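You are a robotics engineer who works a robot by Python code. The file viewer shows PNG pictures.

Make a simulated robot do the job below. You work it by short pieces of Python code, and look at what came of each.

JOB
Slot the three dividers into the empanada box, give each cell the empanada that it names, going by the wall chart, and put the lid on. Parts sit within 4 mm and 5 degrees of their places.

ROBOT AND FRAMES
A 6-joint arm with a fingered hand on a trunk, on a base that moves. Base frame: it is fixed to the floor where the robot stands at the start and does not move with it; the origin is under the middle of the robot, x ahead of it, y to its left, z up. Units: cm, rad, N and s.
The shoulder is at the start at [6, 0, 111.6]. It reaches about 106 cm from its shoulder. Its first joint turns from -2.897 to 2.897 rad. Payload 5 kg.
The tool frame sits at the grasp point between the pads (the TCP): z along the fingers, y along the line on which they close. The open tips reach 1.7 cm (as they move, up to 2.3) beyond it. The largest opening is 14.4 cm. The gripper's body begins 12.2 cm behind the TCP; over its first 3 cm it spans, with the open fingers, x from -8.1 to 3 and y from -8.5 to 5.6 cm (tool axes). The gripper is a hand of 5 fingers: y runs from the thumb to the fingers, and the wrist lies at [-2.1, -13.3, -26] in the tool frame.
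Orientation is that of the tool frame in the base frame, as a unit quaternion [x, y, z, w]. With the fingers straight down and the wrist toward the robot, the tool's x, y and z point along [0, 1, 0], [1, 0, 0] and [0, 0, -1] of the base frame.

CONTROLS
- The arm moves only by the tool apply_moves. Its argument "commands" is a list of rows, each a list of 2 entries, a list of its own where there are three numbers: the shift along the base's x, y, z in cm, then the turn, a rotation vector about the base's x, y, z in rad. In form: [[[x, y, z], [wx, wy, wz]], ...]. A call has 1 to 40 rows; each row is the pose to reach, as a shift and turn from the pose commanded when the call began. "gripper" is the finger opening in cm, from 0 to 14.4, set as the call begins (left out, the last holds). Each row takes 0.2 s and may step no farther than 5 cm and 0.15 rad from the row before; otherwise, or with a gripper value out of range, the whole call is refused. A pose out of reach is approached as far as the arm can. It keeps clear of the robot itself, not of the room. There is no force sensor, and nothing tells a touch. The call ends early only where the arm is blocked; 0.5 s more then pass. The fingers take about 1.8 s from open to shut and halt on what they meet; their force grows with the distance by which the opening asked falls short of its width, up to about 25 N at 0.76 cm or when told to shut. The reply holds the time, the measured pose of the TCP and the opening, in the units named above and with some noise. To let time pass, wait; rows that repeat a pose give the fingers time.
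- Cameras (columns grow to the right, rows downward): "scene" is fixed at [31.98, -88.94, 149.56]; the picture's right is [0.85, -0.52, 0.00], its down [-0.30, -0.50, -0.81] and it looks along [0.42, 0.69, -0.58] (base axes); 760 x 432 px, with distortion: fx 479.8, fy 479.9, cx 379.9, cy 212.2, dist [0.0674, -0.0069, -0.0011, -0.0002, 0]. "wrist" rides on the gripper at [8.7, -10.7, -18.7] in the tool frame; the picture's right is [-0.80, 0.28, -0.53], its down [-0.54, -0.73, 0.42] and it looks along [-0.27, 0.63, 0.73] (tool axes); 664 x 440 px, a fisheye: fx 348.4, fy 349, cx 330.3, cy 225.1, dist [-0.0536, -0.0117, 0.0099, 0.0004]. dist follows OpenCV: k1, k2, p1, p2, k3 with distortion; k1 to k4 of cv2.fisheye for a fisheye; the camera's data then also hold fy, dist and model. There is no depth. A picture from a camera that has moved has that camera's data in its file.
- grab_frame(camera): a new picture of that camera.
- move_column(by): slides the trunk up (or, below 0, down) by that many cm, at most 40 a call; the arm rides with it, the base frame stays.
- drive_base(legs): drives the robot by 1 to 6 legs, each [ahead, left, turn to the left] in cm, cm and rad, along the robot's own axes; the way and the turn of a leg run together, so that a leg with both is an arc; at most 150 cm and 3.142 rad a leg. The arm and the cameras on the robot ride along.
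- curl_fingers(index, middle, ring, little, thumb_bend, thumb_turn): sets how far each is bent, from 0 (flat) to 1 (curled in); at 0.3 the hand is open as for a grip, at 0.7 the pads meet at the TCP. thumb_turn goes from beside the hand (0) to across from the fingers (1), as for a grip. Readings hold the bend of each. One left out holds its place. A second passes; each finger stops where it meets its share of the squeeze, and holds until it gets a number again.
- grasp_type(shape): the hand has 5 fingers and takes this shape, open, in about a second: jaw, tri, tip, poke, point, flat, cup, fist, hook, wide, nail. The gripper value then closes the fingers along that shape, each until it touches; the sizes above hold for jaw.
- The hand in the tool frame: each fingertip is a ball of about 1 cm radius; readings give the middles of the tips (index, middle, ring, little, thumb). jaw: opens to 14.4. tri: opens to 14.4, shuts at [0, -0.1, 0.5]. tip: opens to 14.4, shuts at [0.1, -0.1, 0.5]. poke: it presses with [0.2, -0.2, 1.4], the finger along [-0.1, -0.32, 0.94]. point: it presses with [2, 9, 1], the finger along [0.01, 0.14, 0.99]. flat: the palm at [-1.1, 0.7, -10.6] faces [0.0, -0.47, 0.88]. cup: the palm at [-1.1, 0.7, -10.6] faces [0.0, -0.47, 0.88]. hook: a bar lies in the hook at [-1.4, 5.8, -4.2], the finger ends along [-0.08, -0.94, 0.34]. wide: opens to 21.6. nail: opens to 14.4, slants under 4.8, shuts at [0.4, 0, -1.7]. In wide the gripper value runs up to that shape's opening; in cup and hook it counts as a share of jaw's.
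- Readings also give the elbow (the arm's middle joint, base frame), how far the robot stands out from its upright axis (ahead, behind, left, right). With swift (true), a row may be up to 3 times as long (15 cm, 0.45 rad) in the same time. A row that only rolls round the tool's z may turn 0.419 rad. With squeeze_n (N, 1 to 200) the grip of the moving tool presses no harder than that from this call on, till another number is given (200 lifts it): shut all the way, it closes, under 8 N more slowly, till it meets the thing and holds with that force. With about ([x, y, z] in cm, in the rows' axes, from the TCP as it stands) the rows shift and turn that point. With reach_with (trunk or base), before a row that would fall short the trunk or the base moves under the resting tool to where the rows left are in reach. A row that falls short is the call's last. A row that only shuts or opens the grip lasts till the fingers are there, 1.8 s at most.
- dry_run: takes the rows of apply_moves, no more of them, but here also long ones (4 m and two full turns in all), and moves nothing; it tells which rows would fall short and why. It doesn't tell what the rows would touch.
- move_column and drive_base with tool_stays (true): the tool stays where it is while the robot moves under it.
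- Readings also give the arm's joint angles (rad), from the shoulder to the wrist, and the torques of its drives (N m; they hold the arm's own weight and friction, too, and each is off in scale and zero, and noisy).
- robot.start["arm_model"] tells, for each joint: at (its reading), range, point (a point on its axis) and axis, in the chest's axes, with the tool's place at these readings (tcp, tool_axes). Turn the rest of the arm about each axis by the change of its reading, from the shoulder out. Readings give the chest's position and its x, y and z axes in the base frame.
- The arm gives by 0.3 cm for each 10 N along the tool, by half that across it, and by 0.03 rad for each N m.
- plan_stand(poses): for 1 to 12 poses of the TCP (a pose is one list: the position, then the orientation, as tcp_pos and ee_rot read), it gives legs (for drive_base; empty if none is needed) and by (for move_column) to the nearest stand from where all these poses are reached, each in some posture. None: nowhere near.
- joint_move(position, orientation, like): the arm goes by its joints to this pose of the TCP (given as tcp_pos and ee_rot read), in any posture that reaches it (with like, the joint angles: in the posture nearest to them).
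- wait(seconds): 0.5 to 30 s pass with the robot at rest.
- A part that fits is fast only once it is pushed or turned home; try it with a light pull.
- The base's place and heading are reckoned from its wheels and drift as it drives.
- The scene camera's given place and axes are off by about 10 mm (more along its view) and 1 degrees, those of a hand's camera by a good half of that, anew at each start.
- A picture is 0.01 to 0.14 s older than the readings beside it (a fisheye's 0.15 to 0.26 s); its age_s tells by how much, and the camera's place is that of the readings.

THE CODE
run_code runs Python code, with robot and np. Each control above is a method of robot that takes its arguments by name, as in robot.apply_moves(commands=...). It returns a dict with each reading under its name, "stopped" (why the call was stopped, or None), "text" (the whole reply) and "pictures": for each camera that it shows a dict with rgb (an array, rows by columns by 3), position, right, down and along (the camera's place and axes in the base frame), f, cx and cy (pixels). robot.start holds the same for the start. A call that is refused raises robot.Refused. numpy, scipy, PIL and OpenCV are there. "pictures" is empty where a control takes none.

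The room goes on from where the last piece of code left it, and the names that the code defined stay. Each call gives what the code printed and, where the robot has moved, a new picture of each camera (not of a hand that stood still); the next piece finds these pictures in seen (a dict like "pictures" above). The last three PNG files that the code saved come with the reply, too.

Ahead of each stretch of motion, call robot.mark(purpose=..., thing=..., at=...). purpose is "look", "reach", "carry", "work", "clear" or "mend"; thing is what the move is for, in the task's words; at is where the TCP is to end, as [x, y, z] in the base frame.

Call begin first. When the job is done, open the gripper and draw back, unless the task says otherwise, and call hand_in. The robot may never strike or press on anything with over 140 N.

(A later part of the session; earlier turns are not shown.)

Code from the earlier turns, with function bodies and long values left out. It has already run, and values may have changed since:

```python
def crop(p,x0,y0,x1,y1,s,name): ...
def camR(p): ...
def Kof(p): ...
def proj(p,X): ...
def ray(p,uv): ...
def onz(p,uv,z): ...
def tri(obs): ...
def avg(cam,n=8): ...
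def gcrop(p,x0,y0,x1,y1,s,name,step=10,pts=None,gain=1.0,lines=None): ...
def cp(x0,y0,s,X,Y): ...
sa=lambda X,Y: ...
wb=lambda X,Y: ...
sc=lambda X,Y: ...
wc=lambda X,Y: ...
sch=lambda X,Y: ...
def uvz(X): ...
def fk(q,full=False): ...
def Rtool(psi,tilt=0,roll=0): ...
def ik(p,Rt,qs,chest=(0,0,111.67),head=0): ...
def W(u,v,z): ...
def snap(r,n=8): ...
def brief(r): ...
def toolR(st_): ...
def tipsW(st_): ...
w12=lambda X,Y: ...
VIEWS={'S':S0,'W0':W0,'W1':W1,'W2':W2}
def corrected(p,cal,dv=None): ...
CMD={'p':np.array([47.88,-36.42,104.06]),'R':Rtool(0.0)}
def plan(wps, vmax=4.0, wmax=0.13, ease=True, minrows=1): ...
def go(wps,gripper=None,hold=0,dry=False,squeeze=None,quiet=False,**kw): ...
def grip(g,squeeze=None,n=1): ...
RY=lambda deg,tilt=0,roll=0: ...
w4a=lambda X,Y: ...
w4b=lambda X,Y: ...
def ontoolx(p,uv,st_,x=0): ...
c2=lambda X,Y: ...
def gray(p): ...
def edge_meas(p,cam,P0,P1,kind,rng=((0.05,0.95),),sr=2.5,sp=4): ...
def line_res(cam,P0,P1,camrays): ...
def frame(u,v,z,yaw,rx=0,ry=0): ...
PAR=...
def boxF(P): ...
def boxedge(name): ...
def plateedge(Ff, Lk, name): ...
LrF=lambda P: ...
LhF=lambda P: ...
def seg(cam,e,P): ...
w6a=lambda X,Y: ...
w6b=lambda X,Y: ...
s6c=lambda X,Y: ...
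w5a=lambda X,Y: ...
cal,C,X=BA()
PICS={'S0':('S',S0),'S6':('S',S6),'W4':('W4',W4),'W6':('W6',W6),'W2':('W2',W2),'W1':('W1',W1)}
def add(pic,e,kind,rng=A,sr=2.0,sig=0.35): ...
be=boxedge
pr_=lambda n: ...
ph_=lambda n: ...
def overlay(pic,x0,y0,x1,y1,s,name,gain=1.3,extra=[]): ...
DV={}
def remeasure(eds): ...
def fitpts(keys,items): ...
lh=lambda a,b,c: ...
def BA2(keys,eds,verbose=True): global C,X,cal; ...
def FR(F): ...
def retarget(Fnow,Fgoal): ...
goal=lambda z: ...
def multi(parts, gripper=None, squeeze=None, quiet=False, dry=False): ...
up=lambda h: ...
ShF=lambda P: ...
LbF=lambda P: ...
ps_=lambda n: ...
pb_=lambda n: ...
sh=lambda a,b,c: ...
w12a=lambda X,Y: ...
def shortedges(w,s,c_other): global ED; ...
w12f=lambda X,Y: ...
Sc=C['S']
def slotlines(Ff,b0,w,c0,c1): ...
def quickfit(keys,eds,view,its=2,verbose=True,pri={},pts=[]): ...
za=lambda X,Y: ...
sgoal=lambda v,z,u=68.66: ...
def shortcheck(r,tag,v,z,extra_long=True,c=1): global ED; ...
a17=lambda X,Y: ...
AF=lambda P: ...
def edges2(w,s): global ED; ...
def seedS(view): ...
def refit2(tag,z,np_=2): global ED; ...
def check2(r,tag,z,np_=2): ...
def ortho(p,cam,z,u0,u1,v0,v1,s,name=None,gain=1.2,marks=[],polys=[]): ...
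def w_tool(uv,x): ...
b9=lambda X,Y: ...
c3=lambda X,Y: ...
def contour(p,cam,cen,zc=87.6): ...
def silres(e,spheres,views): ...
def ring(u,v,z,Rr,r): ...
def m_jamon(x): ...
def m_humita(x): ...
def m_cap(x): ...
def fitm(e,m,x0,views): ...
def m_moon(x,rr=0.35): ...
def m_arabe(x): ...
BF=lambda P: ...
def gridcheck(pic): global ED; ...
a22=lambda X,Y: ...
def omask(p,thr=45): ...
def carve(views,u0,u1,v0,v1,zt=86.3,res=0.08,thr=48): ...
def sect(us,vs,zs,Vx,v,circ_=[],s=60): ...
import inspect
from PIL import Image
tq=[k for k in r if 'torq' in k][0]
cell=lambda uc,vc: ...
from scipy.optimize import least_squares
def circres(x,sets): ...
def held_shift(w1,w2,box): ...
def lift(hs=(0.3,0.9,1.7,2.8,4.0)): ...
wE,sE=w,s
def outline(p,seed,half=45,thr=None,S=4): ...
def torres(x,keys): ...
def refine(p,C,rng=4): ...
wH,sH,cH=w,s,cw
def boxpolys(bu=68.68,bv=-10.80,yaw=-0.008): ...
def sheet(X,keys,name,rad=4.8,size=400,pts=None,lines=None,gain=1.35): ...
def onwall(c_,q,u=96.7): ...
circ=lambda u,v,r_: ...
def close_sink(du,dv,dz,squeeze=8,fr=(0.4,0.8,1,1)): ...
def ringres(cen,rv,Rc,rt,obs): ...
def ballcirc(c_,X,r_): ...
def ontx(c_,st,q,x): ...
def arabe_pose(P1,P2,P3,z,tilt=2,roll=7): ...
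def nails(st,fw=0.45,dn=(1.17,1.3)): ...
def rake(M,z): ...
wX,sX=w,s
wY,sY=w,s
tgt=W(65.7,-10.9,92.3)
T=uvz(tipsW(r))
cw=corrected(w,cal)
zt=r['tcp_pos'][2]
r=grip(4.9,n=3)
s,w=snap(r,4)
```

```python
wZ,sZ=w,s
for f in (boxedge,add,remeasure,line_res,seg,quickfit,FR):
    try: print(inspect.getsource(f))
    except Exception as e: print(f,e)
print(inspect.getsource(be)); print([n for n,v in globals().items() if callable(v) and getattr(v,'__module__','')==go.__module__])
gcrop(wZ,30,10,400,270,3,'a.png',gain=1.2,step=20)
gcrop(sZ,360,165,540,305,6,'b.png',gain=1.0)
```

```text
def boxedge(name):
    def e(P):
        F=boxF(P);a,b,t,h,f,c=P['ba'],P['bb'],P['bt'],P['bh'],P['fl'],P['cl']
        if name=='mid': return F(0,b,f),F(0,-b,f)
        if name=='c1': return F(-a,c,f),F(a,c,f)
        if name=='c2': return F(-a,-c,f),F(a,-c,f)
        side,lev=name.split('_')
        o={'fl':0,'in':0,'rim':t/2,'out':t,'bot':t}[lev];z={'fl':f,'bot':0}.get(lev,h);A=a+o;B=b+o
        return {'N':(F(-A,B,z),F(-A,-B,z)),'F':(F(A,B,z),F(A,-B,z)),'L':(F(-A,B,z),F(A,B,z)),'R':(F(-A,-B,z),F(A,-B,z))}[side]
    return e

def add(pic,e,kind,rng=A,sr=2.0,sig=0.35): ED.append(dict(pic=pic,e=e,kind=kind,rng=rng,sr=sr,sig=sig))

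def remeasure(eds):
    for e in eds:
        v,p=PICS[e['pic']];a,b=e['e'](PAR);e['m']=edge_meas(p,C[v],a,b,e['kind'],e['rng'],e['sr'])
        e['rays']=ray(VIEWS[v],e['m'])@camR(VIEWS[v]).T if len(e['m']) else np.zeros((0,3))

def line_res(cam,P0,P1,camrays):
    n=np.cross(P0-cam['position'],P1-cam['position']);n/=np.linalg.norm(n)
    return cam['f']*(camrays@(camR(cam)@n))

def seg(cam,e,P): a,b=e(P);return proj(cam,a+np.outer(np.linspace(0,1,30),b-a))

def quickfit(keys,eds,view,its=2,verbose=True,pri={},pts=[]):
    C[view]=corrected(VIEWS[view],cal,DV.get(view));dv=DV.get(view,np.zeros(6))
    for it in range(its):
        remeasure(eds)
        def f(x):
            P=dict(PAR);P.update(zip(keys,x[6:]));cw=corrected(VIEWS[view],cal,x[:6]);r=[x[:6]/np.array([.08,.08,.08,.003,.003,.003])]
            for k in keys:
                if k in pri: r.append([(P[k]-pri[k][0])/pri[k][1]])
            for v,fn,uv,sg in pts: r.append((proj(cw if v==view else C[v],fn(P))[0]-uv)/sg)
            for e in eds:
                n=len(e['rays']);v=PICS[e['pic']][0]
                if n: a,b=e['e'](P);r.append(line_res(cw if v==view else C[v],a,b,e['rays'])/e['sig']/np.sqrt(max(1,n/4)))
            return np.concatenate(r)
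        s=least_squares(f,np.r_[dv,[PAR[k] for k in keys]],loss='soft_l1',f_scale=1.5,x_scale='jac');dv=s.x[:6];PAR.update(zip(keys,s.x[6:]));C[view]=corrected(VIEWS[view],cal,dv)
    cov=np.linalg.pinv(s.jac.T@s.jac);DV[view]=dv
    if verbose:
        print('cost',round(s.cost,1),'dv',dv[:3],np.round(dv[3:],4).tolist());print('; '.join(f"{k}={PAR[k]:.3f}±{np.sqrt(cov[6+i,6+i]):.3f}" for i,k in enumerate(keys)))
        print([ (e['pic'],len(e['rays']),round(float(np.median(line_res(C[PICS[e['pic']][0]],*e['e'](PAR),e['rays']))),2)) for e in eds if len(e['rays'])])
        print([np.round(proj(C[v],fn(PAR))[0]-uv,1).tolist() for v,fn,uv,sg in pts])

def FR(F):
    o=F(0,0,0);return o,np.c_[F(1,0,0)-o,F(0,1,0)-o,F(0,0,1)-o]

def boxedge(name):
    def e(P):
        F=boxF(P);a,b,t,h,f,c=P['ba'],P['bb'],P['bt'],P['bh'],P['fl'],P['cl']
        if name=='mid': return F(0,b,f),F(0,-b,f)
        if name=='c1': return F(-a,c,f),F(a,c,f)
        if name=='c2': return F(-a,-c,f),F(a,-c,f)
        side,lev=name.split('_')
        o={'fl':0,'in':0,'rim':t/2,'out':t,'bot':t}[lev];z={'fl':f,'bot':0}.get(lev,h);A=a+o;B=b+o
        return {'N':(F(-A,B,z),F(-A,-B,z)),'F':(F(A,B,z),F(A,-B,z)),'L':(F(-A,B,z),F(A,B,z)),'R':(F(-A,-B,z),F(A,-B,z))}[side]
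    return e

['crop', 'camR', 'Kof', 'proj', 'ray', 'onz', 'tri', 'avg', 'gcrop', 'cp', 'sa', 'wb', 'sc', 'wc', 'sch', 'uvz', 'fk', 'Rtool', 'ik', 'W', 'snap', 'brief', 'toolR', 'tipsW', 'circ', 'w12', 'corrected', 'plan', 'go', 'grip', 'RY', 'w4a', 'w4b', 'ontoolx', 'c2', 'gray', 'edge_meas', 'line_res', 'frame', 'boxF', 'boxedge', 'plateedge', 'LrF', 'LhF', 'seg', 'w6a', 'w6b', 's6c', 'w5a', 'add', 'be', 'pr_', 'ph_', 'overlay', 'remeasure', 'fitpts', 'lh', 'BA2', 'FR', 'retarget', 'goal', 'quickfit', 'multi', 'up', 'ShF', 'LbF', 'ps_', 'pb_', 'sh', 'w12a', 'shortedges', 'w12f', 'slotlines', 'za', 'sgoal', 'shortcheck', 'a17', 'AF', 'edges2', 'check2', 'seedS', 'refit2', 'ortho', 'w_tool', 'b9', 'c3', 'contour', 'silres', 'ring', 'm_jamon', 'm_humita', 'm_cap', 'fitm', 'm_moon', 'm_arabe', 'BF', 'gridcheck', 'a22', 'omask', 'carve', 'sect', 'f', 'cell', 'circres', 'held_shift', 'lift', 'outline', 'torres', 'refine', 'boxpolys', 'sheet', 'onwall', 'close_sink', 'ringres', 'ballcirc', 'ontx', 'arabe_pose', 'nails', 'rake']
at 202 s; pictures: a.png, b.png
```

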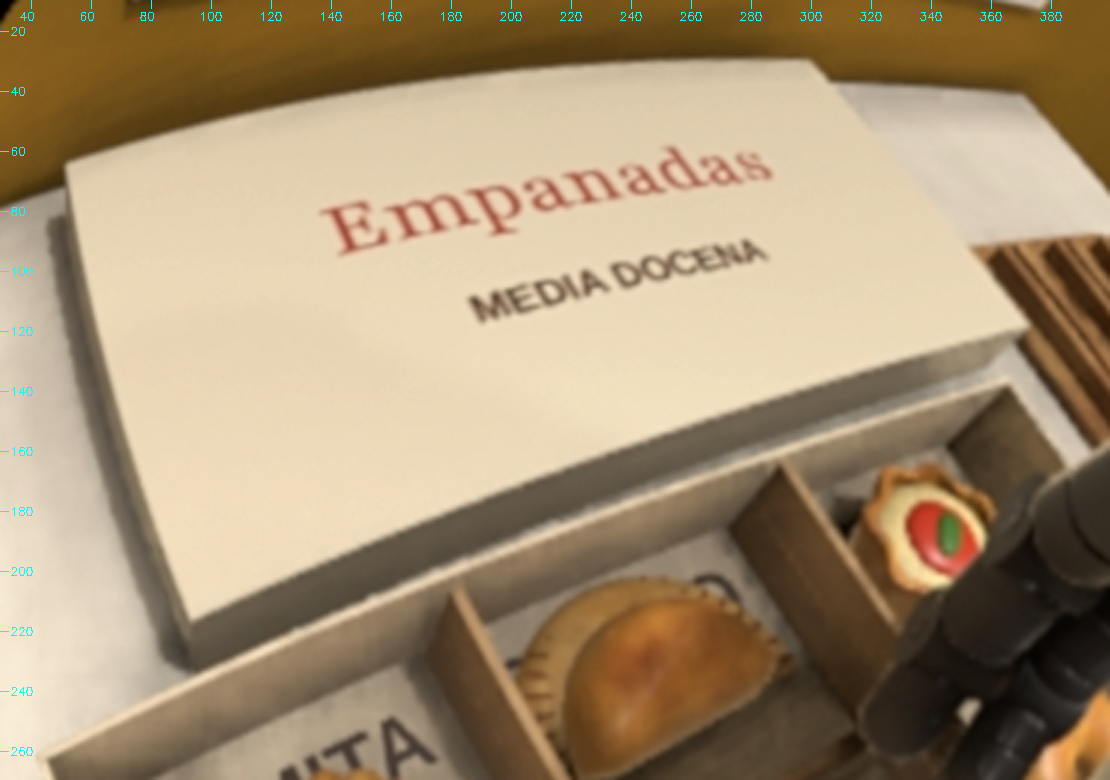

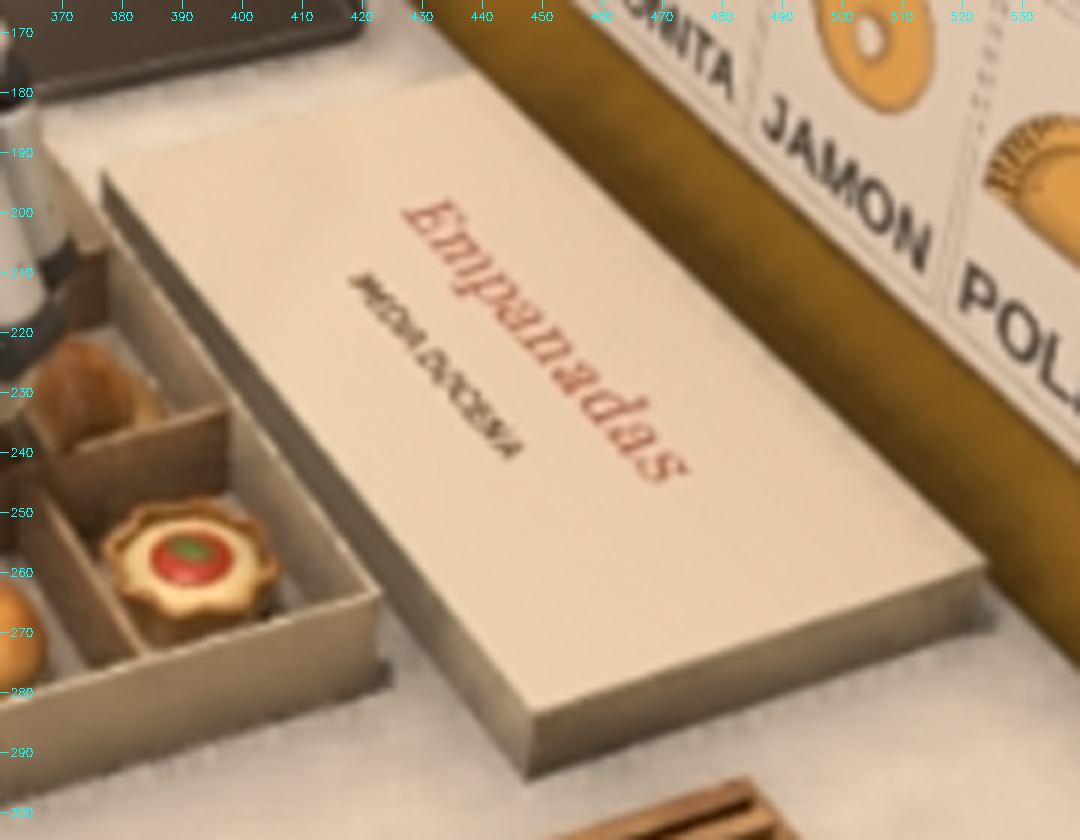

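```python
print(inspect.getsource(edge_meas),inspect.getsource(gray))
A_=((0.05,0.95),)
PAR.update(du=86.6,dv=-15.45,dz=88.75,dyaw=0.015,drx=0,dry=0,da=8.15,db=15.8,dh=2.7,wu=96.8,wyaw=0,fu=59.1,fyaw=0)
def DF(P): return frame(P['du'],P['dv'],P['dz'],P['dyaw'],P['drx'],P['dry'])
def le(name):
    def e(P):
        F=DF(P);a,b=P['da'],P['db'];side,lev=name.split('_');z=0 if lev=='top' else -P['dh']
        if lev=='vert':
            sx={'N':-1,'F':1}[side[0]];sy={'L':1,'R':-1}[side[1]];return F(sx*a,sy*b,0),F(sx*a,sy*b,-P['dh'])
        return {'N':(F(-a,b,z),F(-a,-b,z)),'F':(F(a,b,z),F(a,-b,z)),'L':(F(-a,b,z),F(a,b,z)),'R':(F(-a,-b,z),F(a,-b,z))}[side]
    return e
walle=lambda v0,v1:(lambda P:(W(P['wu']-P['wyaw']*v0,v0,86.0),W(P['wu']-P['wyaw']*v1,v1,86.0)))
def reg(name,p):
    VIEWS[name]=p;PICS[name]=(name,p);C[name]=corrected(p,cal,DV.get(name))
reg('wZ',wZ);reg('wH',wH);reg('wE',wE);PICS['sZ']=('S',sZ)
ED=[]
for n_ in('N_top','F_top','R_top','R_bot'): add('sZ',le(n_),'step',A_,2.0)
add('sZ',le('N_bot'),'step',((0.8,0.97),),1.5);add('sZ',walle(-33,-50),'step',A_,2.0);add('sZ',walle(3,30),'step',A_,2.0)
add('sZ',be('R_rim'),'bright',A_,1.5);add('sZ',be('N_rim'),'bright',A_,1.5)
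for n_ in('N_top','F_top','R_top','L_top'): add('wZ',le(n_),'step',A_,3.0,0.5)
add('wZ',le('N_bot'),'step',((0.5,0.95),),2.5,0.5);add('wZ',be('F_rim'),'bright',((0.03,0.45),),2.5,0.6);add('wZ',be('L_rim'),'bright',((0.3,0.95),),2.5,0.6);add('wZ',walle(2,6),'step',A_,3,0.7)
quickfit(['du','dv','dz','dyaw','da','db','dh','wu','wyaw'],ED,'wZ',its=3)
overlay('sZ',360,140,600,340,4,'b.png',gain=1.0)
overlay('wZ',20,10,400,300,3,'a.png',gain=1.1)
```

```text
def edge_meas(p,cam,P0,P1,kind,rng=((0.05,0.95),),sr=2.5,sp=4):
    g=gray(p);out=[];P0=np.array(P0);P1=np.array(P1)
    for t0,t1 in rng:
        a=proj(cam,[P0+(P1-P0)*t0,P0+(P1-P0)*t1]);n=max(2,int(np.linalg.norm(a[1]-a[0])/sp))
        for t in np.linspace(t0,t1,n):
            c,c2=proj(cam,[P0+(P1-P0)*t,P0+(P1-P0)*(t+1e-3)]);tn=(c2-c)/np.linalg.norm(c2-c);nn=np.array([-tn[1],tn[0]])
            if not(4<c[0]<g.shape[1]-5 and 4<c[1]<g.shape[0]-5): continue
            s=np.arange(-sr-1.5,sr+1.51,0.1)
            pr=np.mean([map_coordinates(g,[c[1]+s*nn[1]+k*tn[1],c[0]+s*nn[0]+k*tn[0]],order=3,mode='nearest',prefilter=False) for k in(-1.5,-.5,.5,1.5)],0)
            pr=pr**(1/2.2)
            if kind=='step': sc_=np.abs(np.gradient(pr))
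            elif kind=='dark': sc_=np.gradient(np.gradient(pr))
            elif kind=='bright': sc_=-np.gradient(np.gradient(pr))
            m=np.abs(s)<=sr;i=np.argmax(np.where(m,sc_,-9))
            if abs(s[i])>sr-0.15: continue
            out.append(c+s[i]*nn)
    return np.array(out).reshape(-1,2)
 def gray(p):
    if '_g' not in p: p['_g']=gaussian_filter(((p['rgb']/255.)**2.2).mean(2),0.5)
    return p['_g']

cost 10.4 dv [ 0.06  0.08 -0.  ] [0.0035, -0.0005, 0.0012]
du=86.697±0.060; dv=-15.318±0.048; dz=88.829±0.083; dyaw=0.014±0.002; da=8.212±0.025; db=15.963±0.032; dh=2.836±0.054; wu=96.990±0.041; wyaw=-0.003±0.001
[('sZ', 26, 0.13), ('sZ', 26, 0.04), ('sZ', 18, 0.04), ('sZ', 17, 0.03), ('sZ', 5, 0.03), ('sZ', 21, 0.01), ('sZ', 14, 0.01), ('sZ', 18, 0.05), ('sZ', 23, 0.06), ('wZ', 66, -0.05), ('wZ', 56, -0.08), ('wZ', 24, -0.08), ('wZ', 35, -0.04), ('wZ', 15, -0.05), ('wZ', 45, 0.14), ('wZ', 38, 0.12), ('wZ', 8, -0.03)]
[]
at 202 s; pictures: b.png, a.png
```

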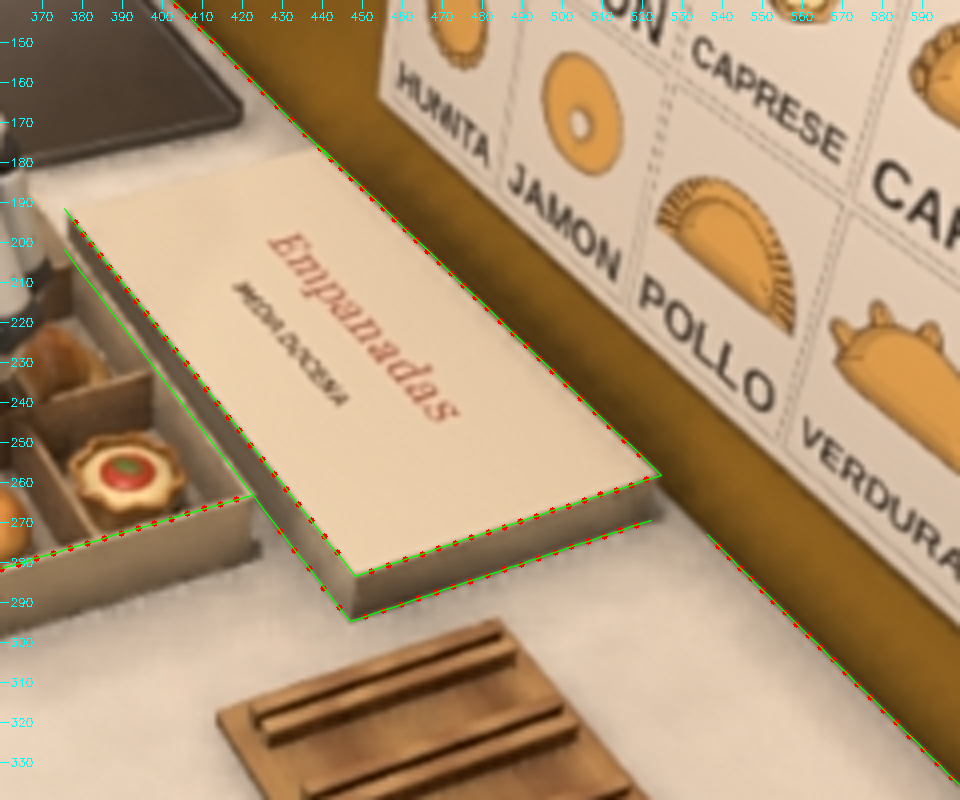

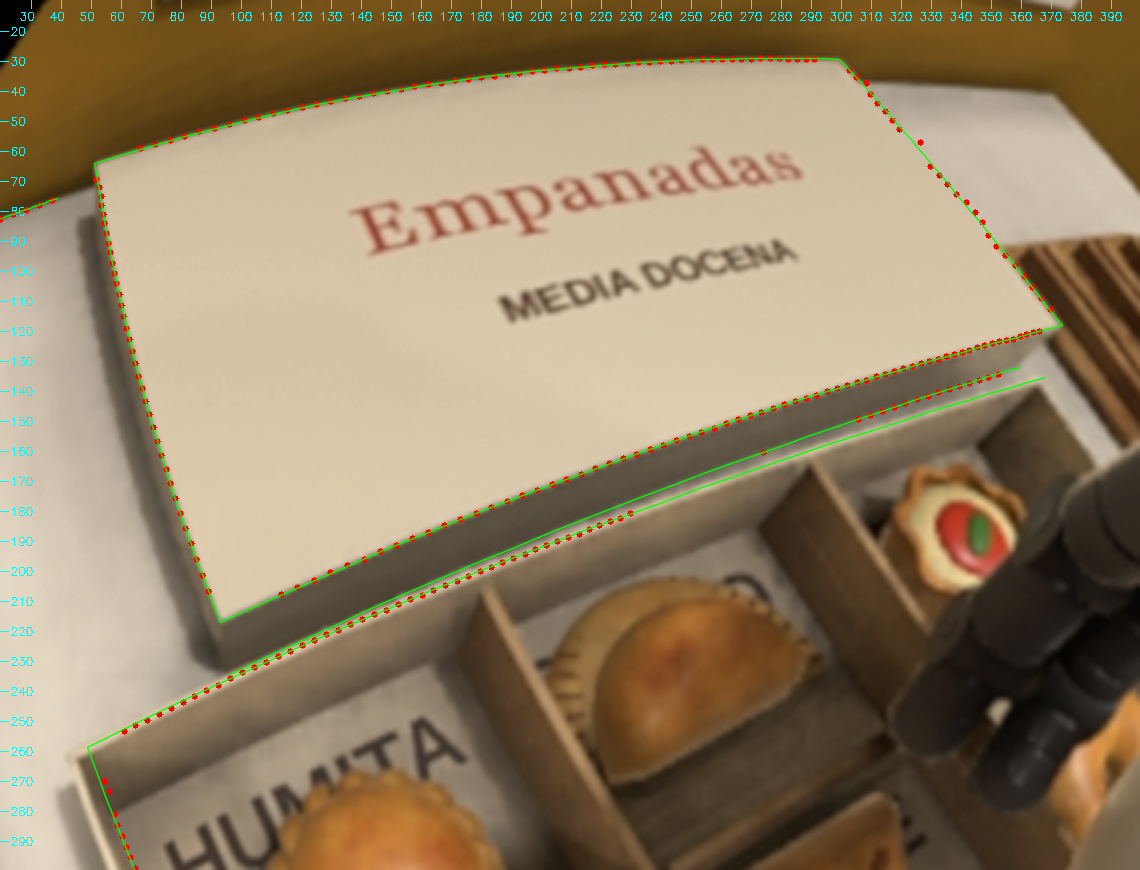

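```python
DV['wZ']=np.array([0,-0.2,0,0,0,0.]);reg('wZ',wZ)
ED=[]
for n_ in('N_top','F_top','R_top','R_bot'): add('sZ',le(n_),'step',A_,2.0)
add('sZ',le('N_bot'),'step',((0.8,0.97),),1.5);add('sZ',walle(-33,-50),'step',A_,2.0);add('sZ',walle(3,30),'step',A_,2.0)
add('sZ',le('NL_vert'),'step',((0.1,0.5),),2.0);add('sZ',le('FR_vert'),'step',((0.1,0.4),),1.5,1.0)
for n_ in('N_top','F_top','L_top'): add('wZ',le(n_),'step',A_,3.0,0.5)
add('wZ',le('R_top'),'step',((0.03,0.2),),3.0,0.5)
add('wZ',be('F_rim'),'bright',((0.03,0.45),),2.5,0.6);add('wZ',be('L_rim'),'bright',((0.15,0.95),),5,0.5);add('wZ',be('N_rim'),'bright',((0.22,0.36),),4,0.6);add('wZ',be('R_in'),'step',((0.8,0.97),),3.5,0.6)
quickfit(['du','dv','dz','dyaw','da','db','dh','wu','wyaw'],ED,'wZ',its=3)
overlay('wZ',20,10,420,440,2.5,'a.png',gain=1.1)
# table front edge and the tray rim
for nm in ('wZ','wH'):
    ortho(VIEWS[nm],C[nm],86.0,55,66,-25,10,28,nm+'.png',gain=1.3)
ortho(sZ,Sc,86.0,55,66,-45,10,20,'b.png',gain=1.1)
```

```text
cost 15.6 dv [ 0.06 -0.17 -0.27] [-0.0052, -0.0038, -0.0027]
du=86.521±0.037; dv=-15.643±0.032; dz=89.076±0.043; dyaw=0.013±0.002; da=8.143±0.024; db=15.845±0.024; dh=2.843±0.061; wu=96.991±0.046; wyaw=-0.003±0.001
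[('sZ', 26, 0.26), ('sZ', 26, -0.06), ('sZ', 18, 0.04), ('sZ', 17, -0.04), ('sZ', 5, 0.04), ('sZ', 21, 0.01), ('sZ', 14, -0.03), ('sZ', 2, -0.42), ('sZ', 1, 0.87), ('wZ', 66, -0.12), ('wZ', 56, 0.03), ('wZ', 35, -0.06), ('wZ', 5, 0.12), ('wZ', 46, -0.28), ('wZ', 45, 0.02), ('wZ', 14, 0.44), ('wZ', 6, -0.48)]
[]
at 202 s; pictures: wZ.png, wH.png, b.png
```

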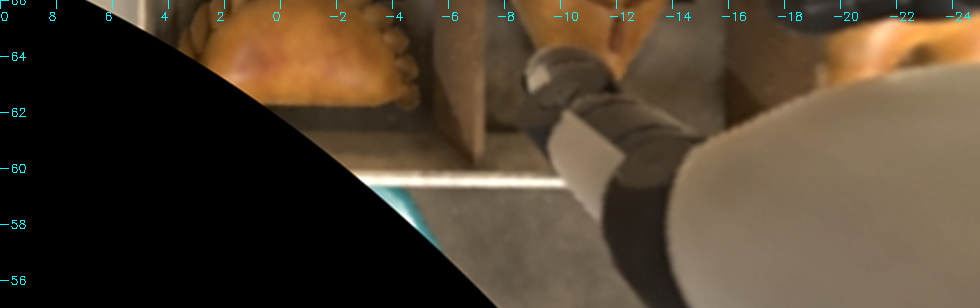

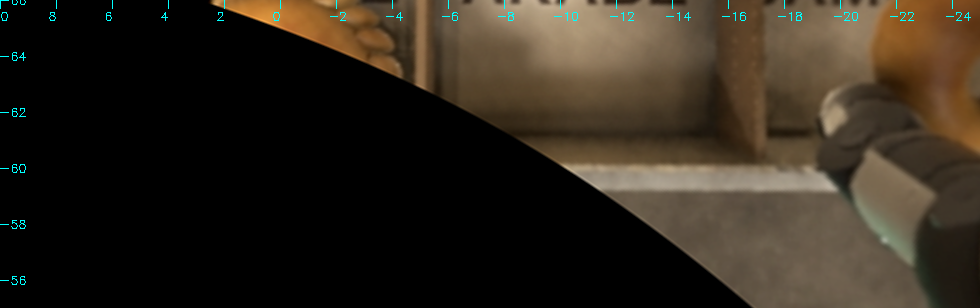

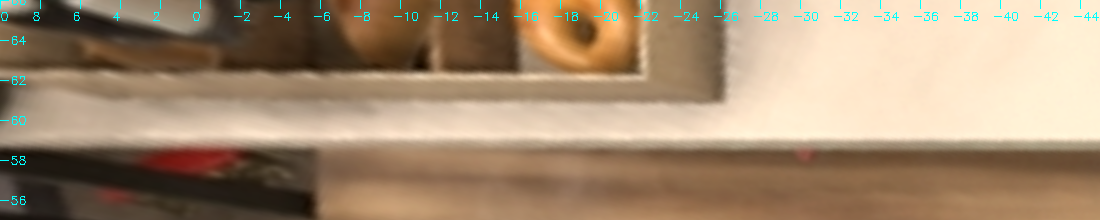

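```python
robot.mark(purpose='reach',thing='lid',at=[float(x) for x in W(85.3,-14.8,88.0)])
r=multi([([(W(65.85,-10.85,93.3),RY(-61)),(W(70,-11.3,96),RY(-40)),(W(80.5,-12,96),RY(0))],dict(vmax=3.5))],squeeze=200)
r=robot.grasp_type(shape='wide');brief(r)
s,w=snap(r,6);wide0=(s,w)
gcrop(s,320,130,480,260,6,'s.png',gain=1.2,pts=proj(Sc,tipsW(r)))
PICS['g6']=('S',s);gridcheck('g6')
```

```text
{'stopped': None, 'time_s': 205.1, 'tcp_pos': [78.05, -23.3, 95.96], 'ee_rot': [0.755, 0.656, 0.001, -0.001], 'gripper_width': 5.01, 'joint angles': [0.447, 0.169, 0.0, 1.737, 0.122, 0.738, -0.693], 'robot x, y, heading': [13.13, -2.12, -0.005], 'chest position': [13.52, -2.07, 97.56]}
tips [[1.19, 3.51, 0.66], [-1.22, 3.47, 0.46], [-3.56, -1.02, -7.86], [-5.21, -1.19, -8.78], [0.04, -3.56, 0.37]] [0.56, 0.56, 0.95, 0.96, 0.55, 1.0]
uvz [ 80.55 -12.07  95.96] err [ 0.04 -0.08 -0.04] [0.0028, -0.0002, 0.0013] 11 rows
{'stopped': None, 'time_s': 206.0, 'tcp_pos': [78.08, -23.31, 95.97], 'ee_rot': [0.754, 0.657, 0.001, -0.001], 'gripper_width': 20.5, 'joint angles': [0.447, 0.169, 0.0, 1.737, 0.124, 0.738, -0.696], 'robot x, y, heading': [13.13, -2.12, -0.005], 'chest position': [13.52, -2.07, 97.56]}
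tips [[0.84, 11.74, -2.46], [-1.54, 11.6, -2.26], [-3.89, 11.21, -2.52], [-6.71, 10.38, -4.54], [-0.09, -11.8, -2.0]] [0.14, 0.17, 0.16, 0.06, 0.0, 1.0]
{'bu': np.float64(68.658), 'bv': np.float64(-10.817), 'byaw': np.float64(-0.005), 'Av': np.float64(-5.632), 'Ayaw': np.float64(0.046), 'Az': np.float64(0.007), 'Bv': np.float64(-15.864), 'Byaw': np.float64(0.011), 'Bz': np.float64(-0.021), 'Lbu': np.float64(68.74), 'Lbyaw': np.float64(0.004)}
at 206 s; pictures: scene, wrist, s.png
```

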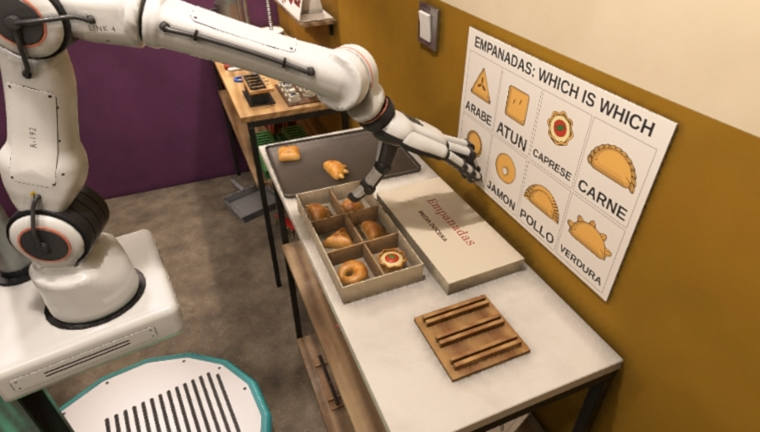

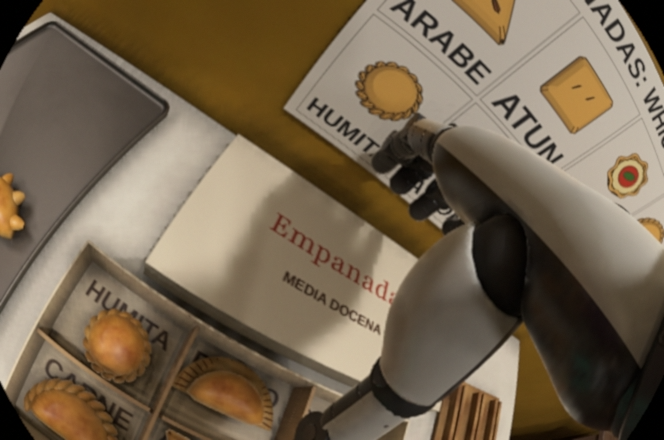

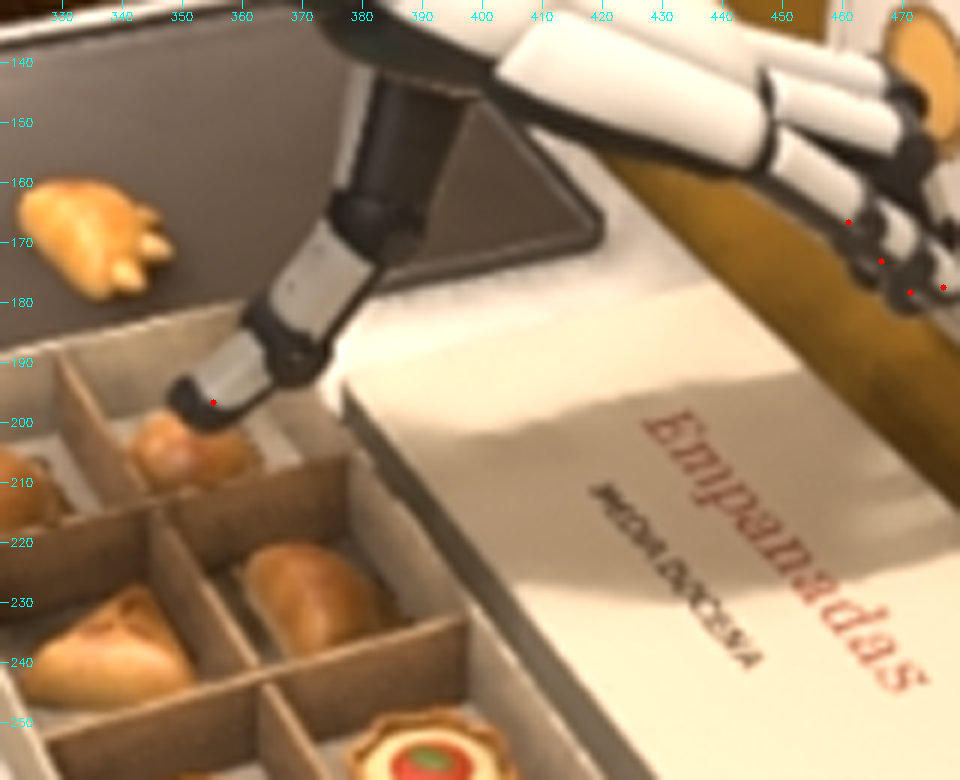

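```python
s,w=wide0
cw=corrected(w,cal)
bp=boxpolys(PAR['bu'],PAR['bv'],PAR['byaw'])
c_,s_=np.cos(PAR['byaw']),np.sin(PAR['byaw']);bf=lambda a,b:(PAR['bu']+c_*a-s_*b,PAR['bv']+s_*a+c_*b)
L=[[bf(0,15.25),bf(0,-15.25)],[bf(-7.55,PAR['cl']),bf(7.55,PAR['cl'])],[bf(-7.55,-PAR['cl']),bf(7.55,-PAR['cl'])]]
a=ortho(w,cw,89.78,59.5,78,-27,6,32,None,gain=1.4,polys=L)
b=ortho(wZ,C['wZ'],89.78,59.5,78,-27,6,32,None,gain=1.4,polys=L)
Image.fromarray(np.vstack([a,b])).save('o.png')
gcrop(s,290,175,430,305,7,'s.png',gain=1.15,lines=[proj(Sc,np.array([W(*q,89.78) for q in l])) for l in L])
```

```text
at 206 s; pictures: o.png, s.png
```

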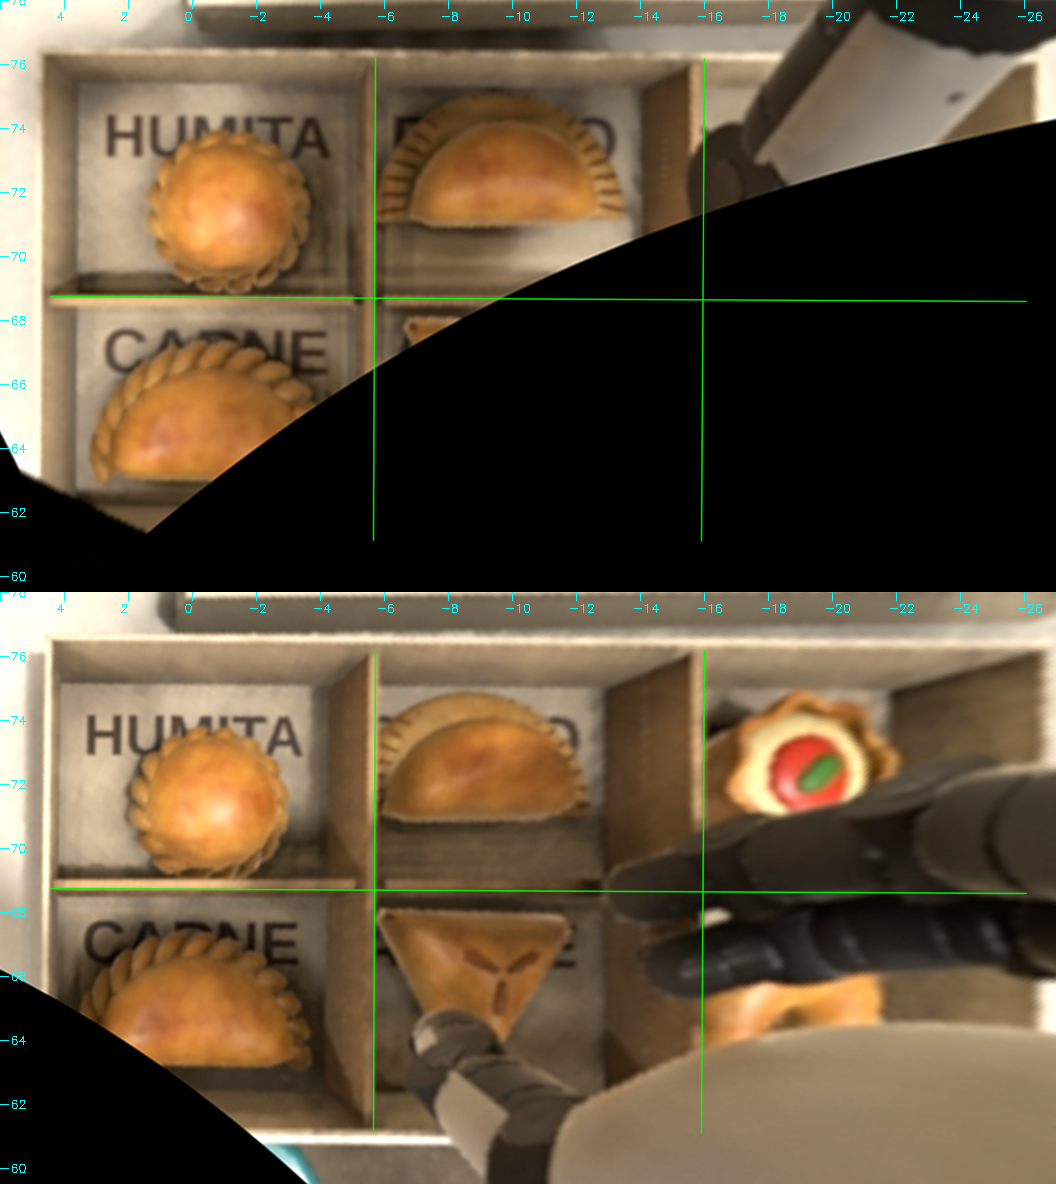

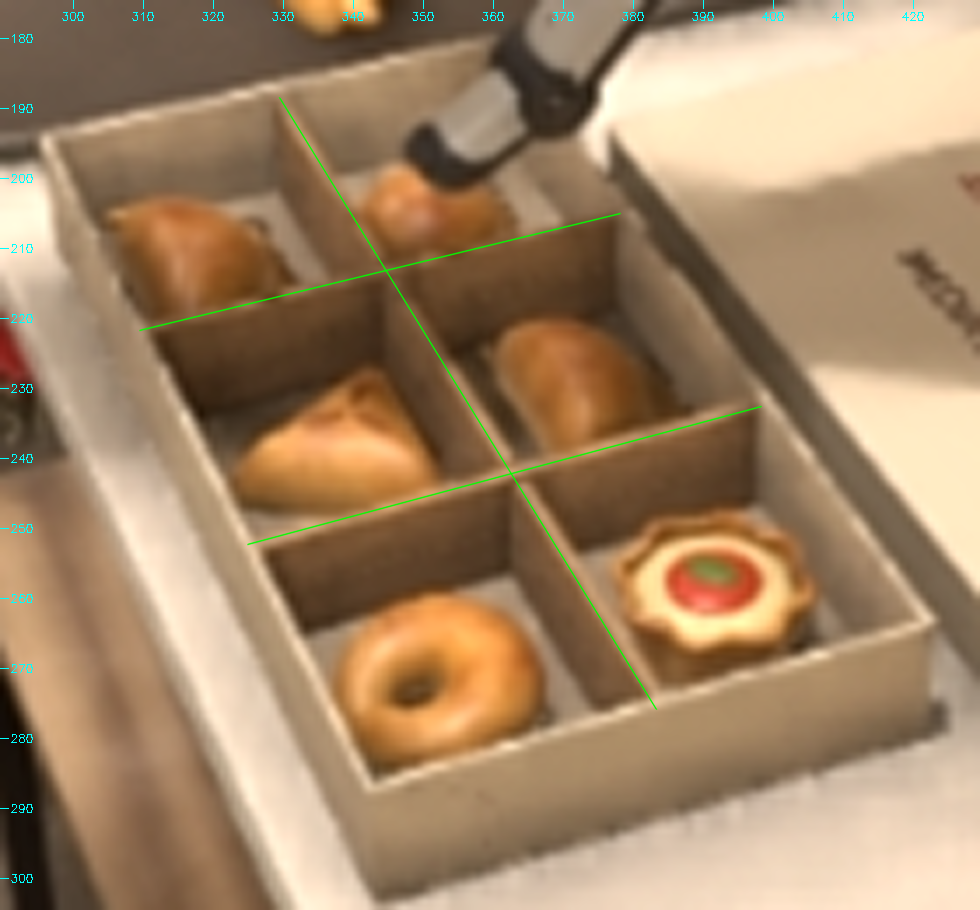

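```python
r=go([(W(82,-12,94.6),RY(0.3)),(W(85.0,-12,92.6),RY(0.6))],gripper=15.6,vmax=1.2)
s,w=snap(r,8);wide1=(s,w)
print(uvz(tipsW(r)).round(2),r[tq])
gcrop(s,370,140,500,250,8,'s.png',gain=1.3,pts=proj(Sc,tipsW(r)))
gcrop(w,230,100,480,440,3,'w.png',gain=1.6,step=20,pts=proj(corrected(w,cal),tipsW(r)))
```

```text
{'stopped': None, 'time_s': 208.0, 'tcp_pos': [82.54, -23.89, 92.54], 'ee_rot': [0.751, 0.66, -0.001, 0.001], 'gripper_width': 15.62, 'joint angles': [0.421, 0.311, 0.0, 1.635, 0.136, 0.686, -0.675], 'robot x, y, heading': [13.13, -2.12, -0.005], 'chest position': [13.57, -1.8, 97.47]}
tips [[0.77, 8.49, 0.2], [-1.61, 8.72, 0.29], [-3.89, 8.84, -0.24], [-6.1, 8.27, -2.87], [-0.07, -8.64, 0.08]] [0.3, 0.28, 0.27, 0.27, 0.38, 0.97]
uvz [ 85.08 -12.02  92.54] err [ 0.08 -0.03 -0.06] [-0.0028, 0.0002, 0.0021] 7 rows
[[ 93.56 -11.15  92.34]
 [ 93.82 -13.52  92.26]
 [ 93.97 -15.8   92.79]
 [ 93.43 -18.01  95.43]
 [ 76.44 -12.2   92.46]] [0.89, -29.69, -1.42, -17.19, 0.8, -1.99, 0.04]
at 208 s; pictures: scene, wrist, s.png, w.png
```

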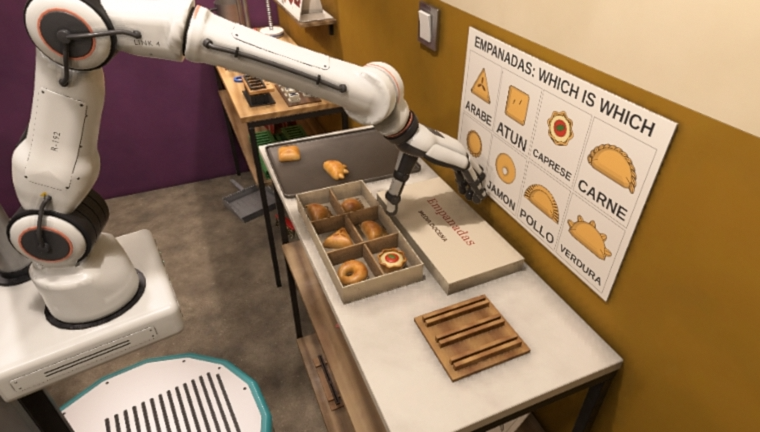

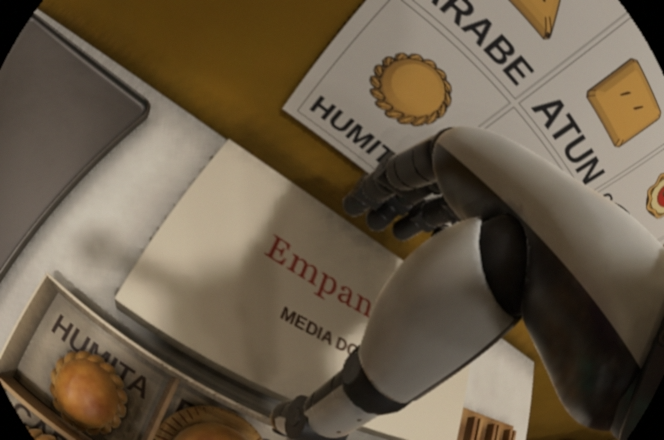

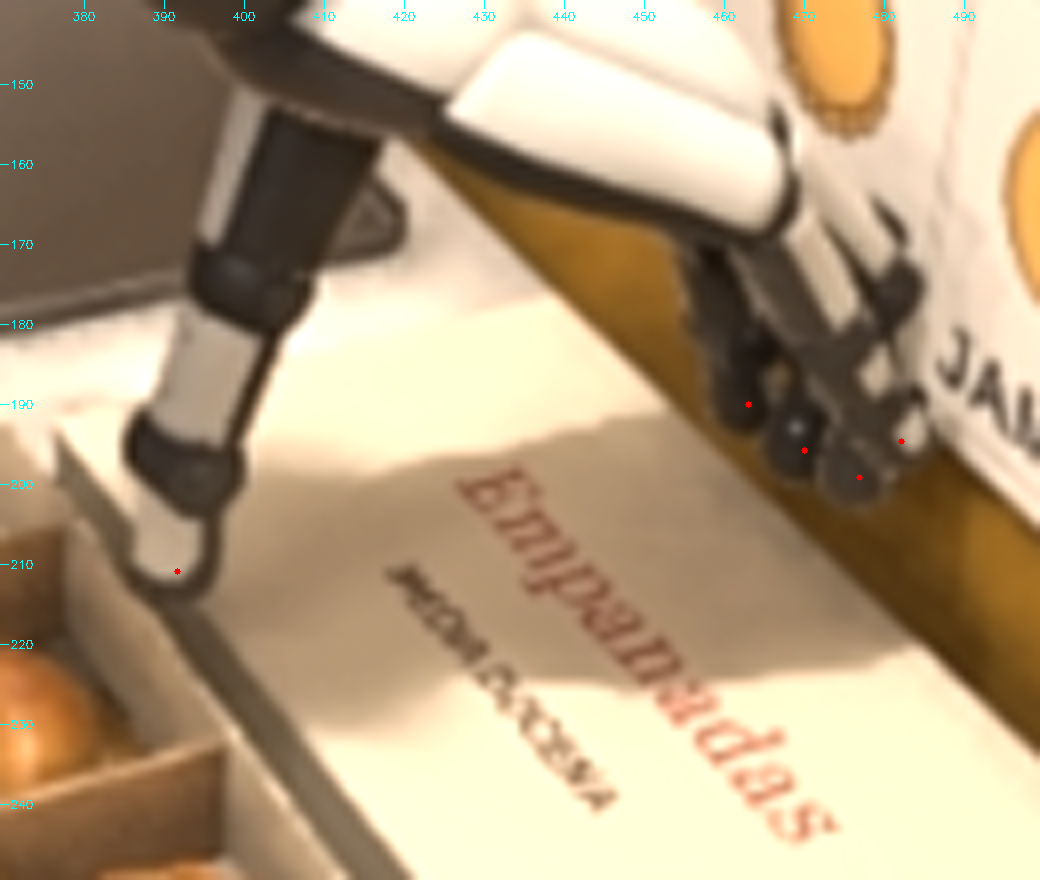

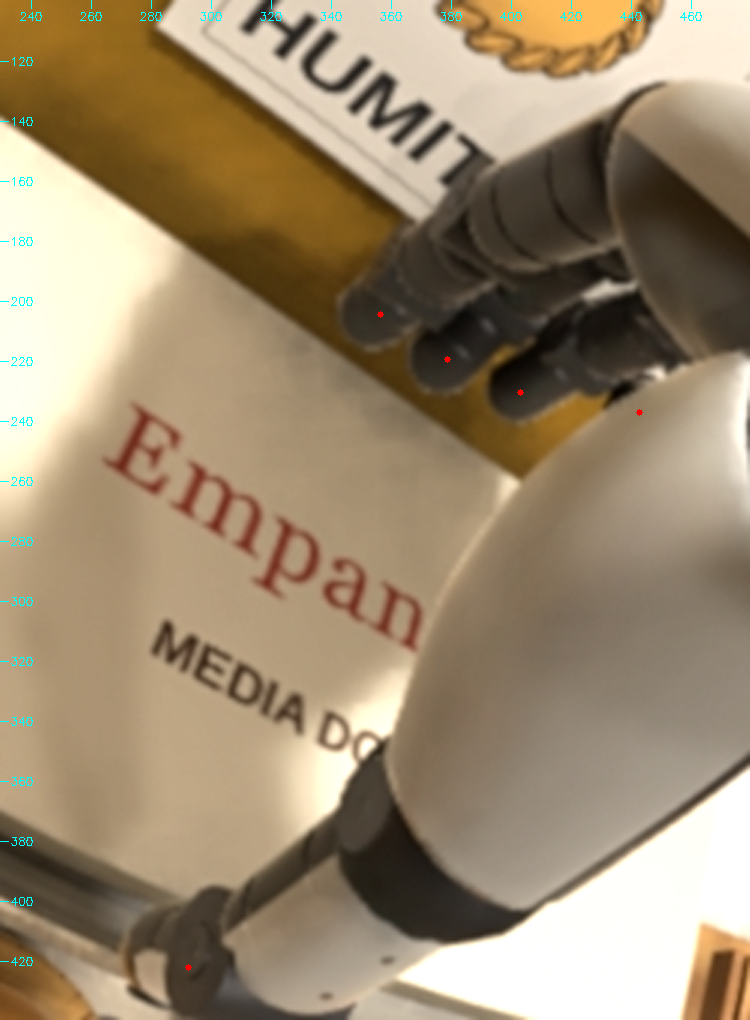

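```python
robot.mark(purpose='work',thing='lid and box: slide both toward me to make room for the fingers',at=[float(x) for x in W(83.25,-11,90.2)])
RL=RY(0.3)
r=go([(W(85.9,-11.15,92.35),RL),(W(86.08,-11,91.8),RL),(W(86.1,-11,90.85),RL)],gripper=14.6,vmax=0.6)
s,w=snap(r,4)
q_free=r[tq];print(uvz(tipsW(r)).round(2),r[tq])
gcrop(s,360,150,500,260,7,'s.png',gain=1.2,pts=proj(Sc,tipsW(r)))
```

```text
{'stopped': None, 'time_s': 209.7, 'tcp_pos': [83.85, -23.05, 90.74], 'ee_rot': [0.755, 0.656, -0.001, 0.0], 'gripper_width': 14.48, 'joint angles': [0.396, 0.346, 0.0, 1.632, 0.129, 0.641, -0.625], 'robot x, y, heading': [13.13, -2.12, -0.005], 'chest position': [13.57, -1.8, 97.47]}
tips [[0.82, 8.11, 0.43], [-1.66, 8.39, 0.55], [-3.86, 8.42, 0.03], [-6.09, 8.04, -2.73], [-0.04, -8.34, 0.22]] [0.3, 0.29, 0.3, 0.29, 0.3, 0.97]
uvz [ 86.26 -11.01  90.74] err [ 0.16 -0.03 -0.11] [-0.0013, 0.0015, -0.004] 7 rows
[[ 94.37 -10.18  90.3 ]
 [ 94.65 -12.66  90.18]
 [ 94.69 -14.85  90.7 ]
 [ 94.31 -17.08  93.47]
 [ 77.92 -11.06  90.53]] [1.1, -30.58, -1.48, -17.67, 0.7, -1.95, 0.06]
at 210 s; pictures: scene, wrist, s.png
```

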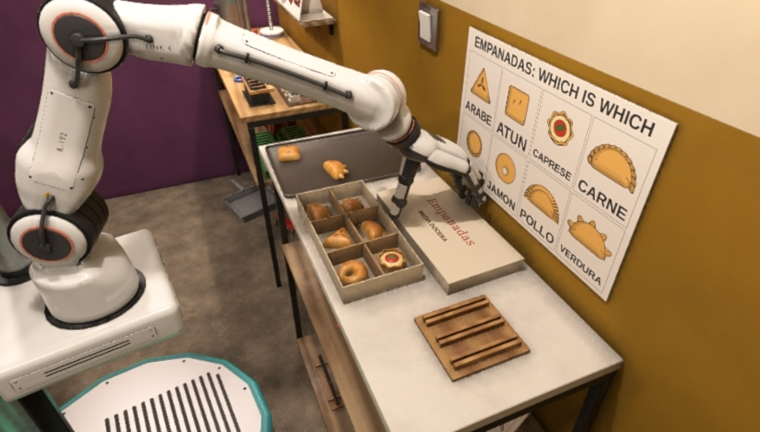

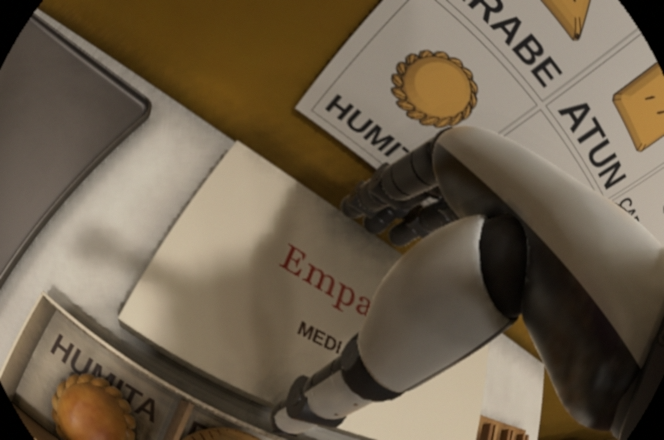

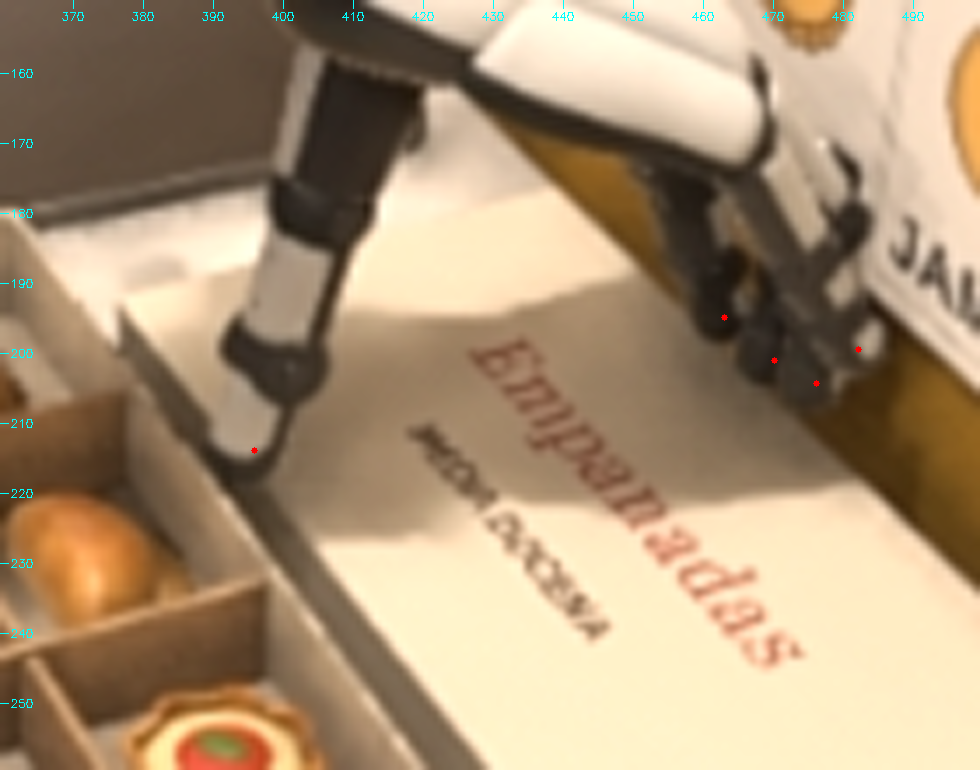

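```python
r=go([(W(85.6,-11,90.8),RL),(W(85.2,-11,90.68),RL),(W(85.1,-11,90.2),RL)],vmax=0.4)
s,w=snap(r,6)
print(uvz(tipsW(r)).round(2),q_free,r[tq],r['bend'])
def edgefit(s,w=None,keys=('bu','bv','byaw','du','dv','dyaw')):
    global ED;ED=[];PICS['cur']=('S',s)
    add('cur',be('R_rim'),'bright',A_,2.5);add('cur',be('N_rim'),'bright',A_,2.5);add('cur',be('R_bot'),'step',A_,2.5);add('cur',be('N_bot'),'step',A_,2.5)
    add('cur',le('N_top'),'step',((0.55,0.97),),2.5);add('cur',le('F_top'),'step',((0.7,0.97),),2.5);add('cur',le('R_top'),'step',A_,2.5);add('cur',le('R_bot'),'step',A_,2.5)
    for it in range(3):
        remeasure(ED)
        def f(x):
            P=dict(PAR);P.update(zip(keys,x));return np.concatenate([line_res(Sc,*e['e'](P),e['rays'])/e['sig'] for e in ED if len(e['rays'])])
        q=least_squares(f,[PAR[k] for k in keys],loss='soft_l1');PAR.update(zip(keys,q.x))
    print({k:round(float(PAR[k]),3) for k in keys},[len(e['rays']) for e in ED],round(q.cost,1))
PAR.update(dz=88.85,dh=2.85,da=8.19,db=15.88,du=86.68,dv=-15.4,dyaw=0.014)
edgefit(wide1[0]);ref0={k:PAR[k] for k in('bu','bv','byaw','du','dv','dyaw')}
PAR['bu']-=0.7;edgefit(s)
overlay('cur',280,150,540,320,4,'s.png',gain=1.1)
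```

```text
{'stopped': None, 'time_s': 211.1, 'tcp_pos': [82.82, -22.85, 90.52], 'ee_rot': [0.755, 0.656, 0.002, 0.004], 'gripper_width': 14.71, 'joint angles': [0.401, 0.321, 0.0, 1.677, 0.157, 0.611, -0.641], 'robot x, y, heading': [13.13, -2.12, -0.005], 'chest position': [13.56, -1.8, 97.47]}
tips [[0.82, 8.11, 0.43], [-1.62, 8.4, 0.37], [-3.86, 8.42, 0.03], [-6.09, 8.04, -2.73], [-0.04, -8.34, 0.22]] [0.3, 0.29, 0.3, 0.29, 0.34, 0.97]
uvz [ 85.21 -10.95  90.52] err [0.12 0.03 0.32] [-0.0034, -0.0083, -0.004] 6 rows
[[ 93.33 -10.12  90.16]
 [ 93.62 -12.56  90.23]
 [ 93.64 -14.8   90.57]
 [ 93.24 -17.03  93.33]
 [ 76.88 -11.    90.23]] [1.1, -30.58, -1.48, -17.67, 0.7, -1.95, 0.06] [-0.26, -26.62, -1.37, -13.62, 0.42, -0.83, 0.09] [0.3, 0.29, 0.3, 0.29, 0.34, 0.97]
{'bu': 68.686, 'bv': -10.8, 'byaw': -0.004, 'du': 86.643, 'dv': -15.416, 'dyaw': 0.017} [18, 23, 18, 22, 13, 9, 18, 17] 17.5
{'bu': 68.002, 'bv': -10.821, 'byaw': -0.008, 'du': 86.65, 'dv': -15.418, 'dyaw': 0.017} [18, 23, 18, 19, 13, 9, 18, 17] 12.9
at 211 s; pictures: scene, wrist, s.png
```

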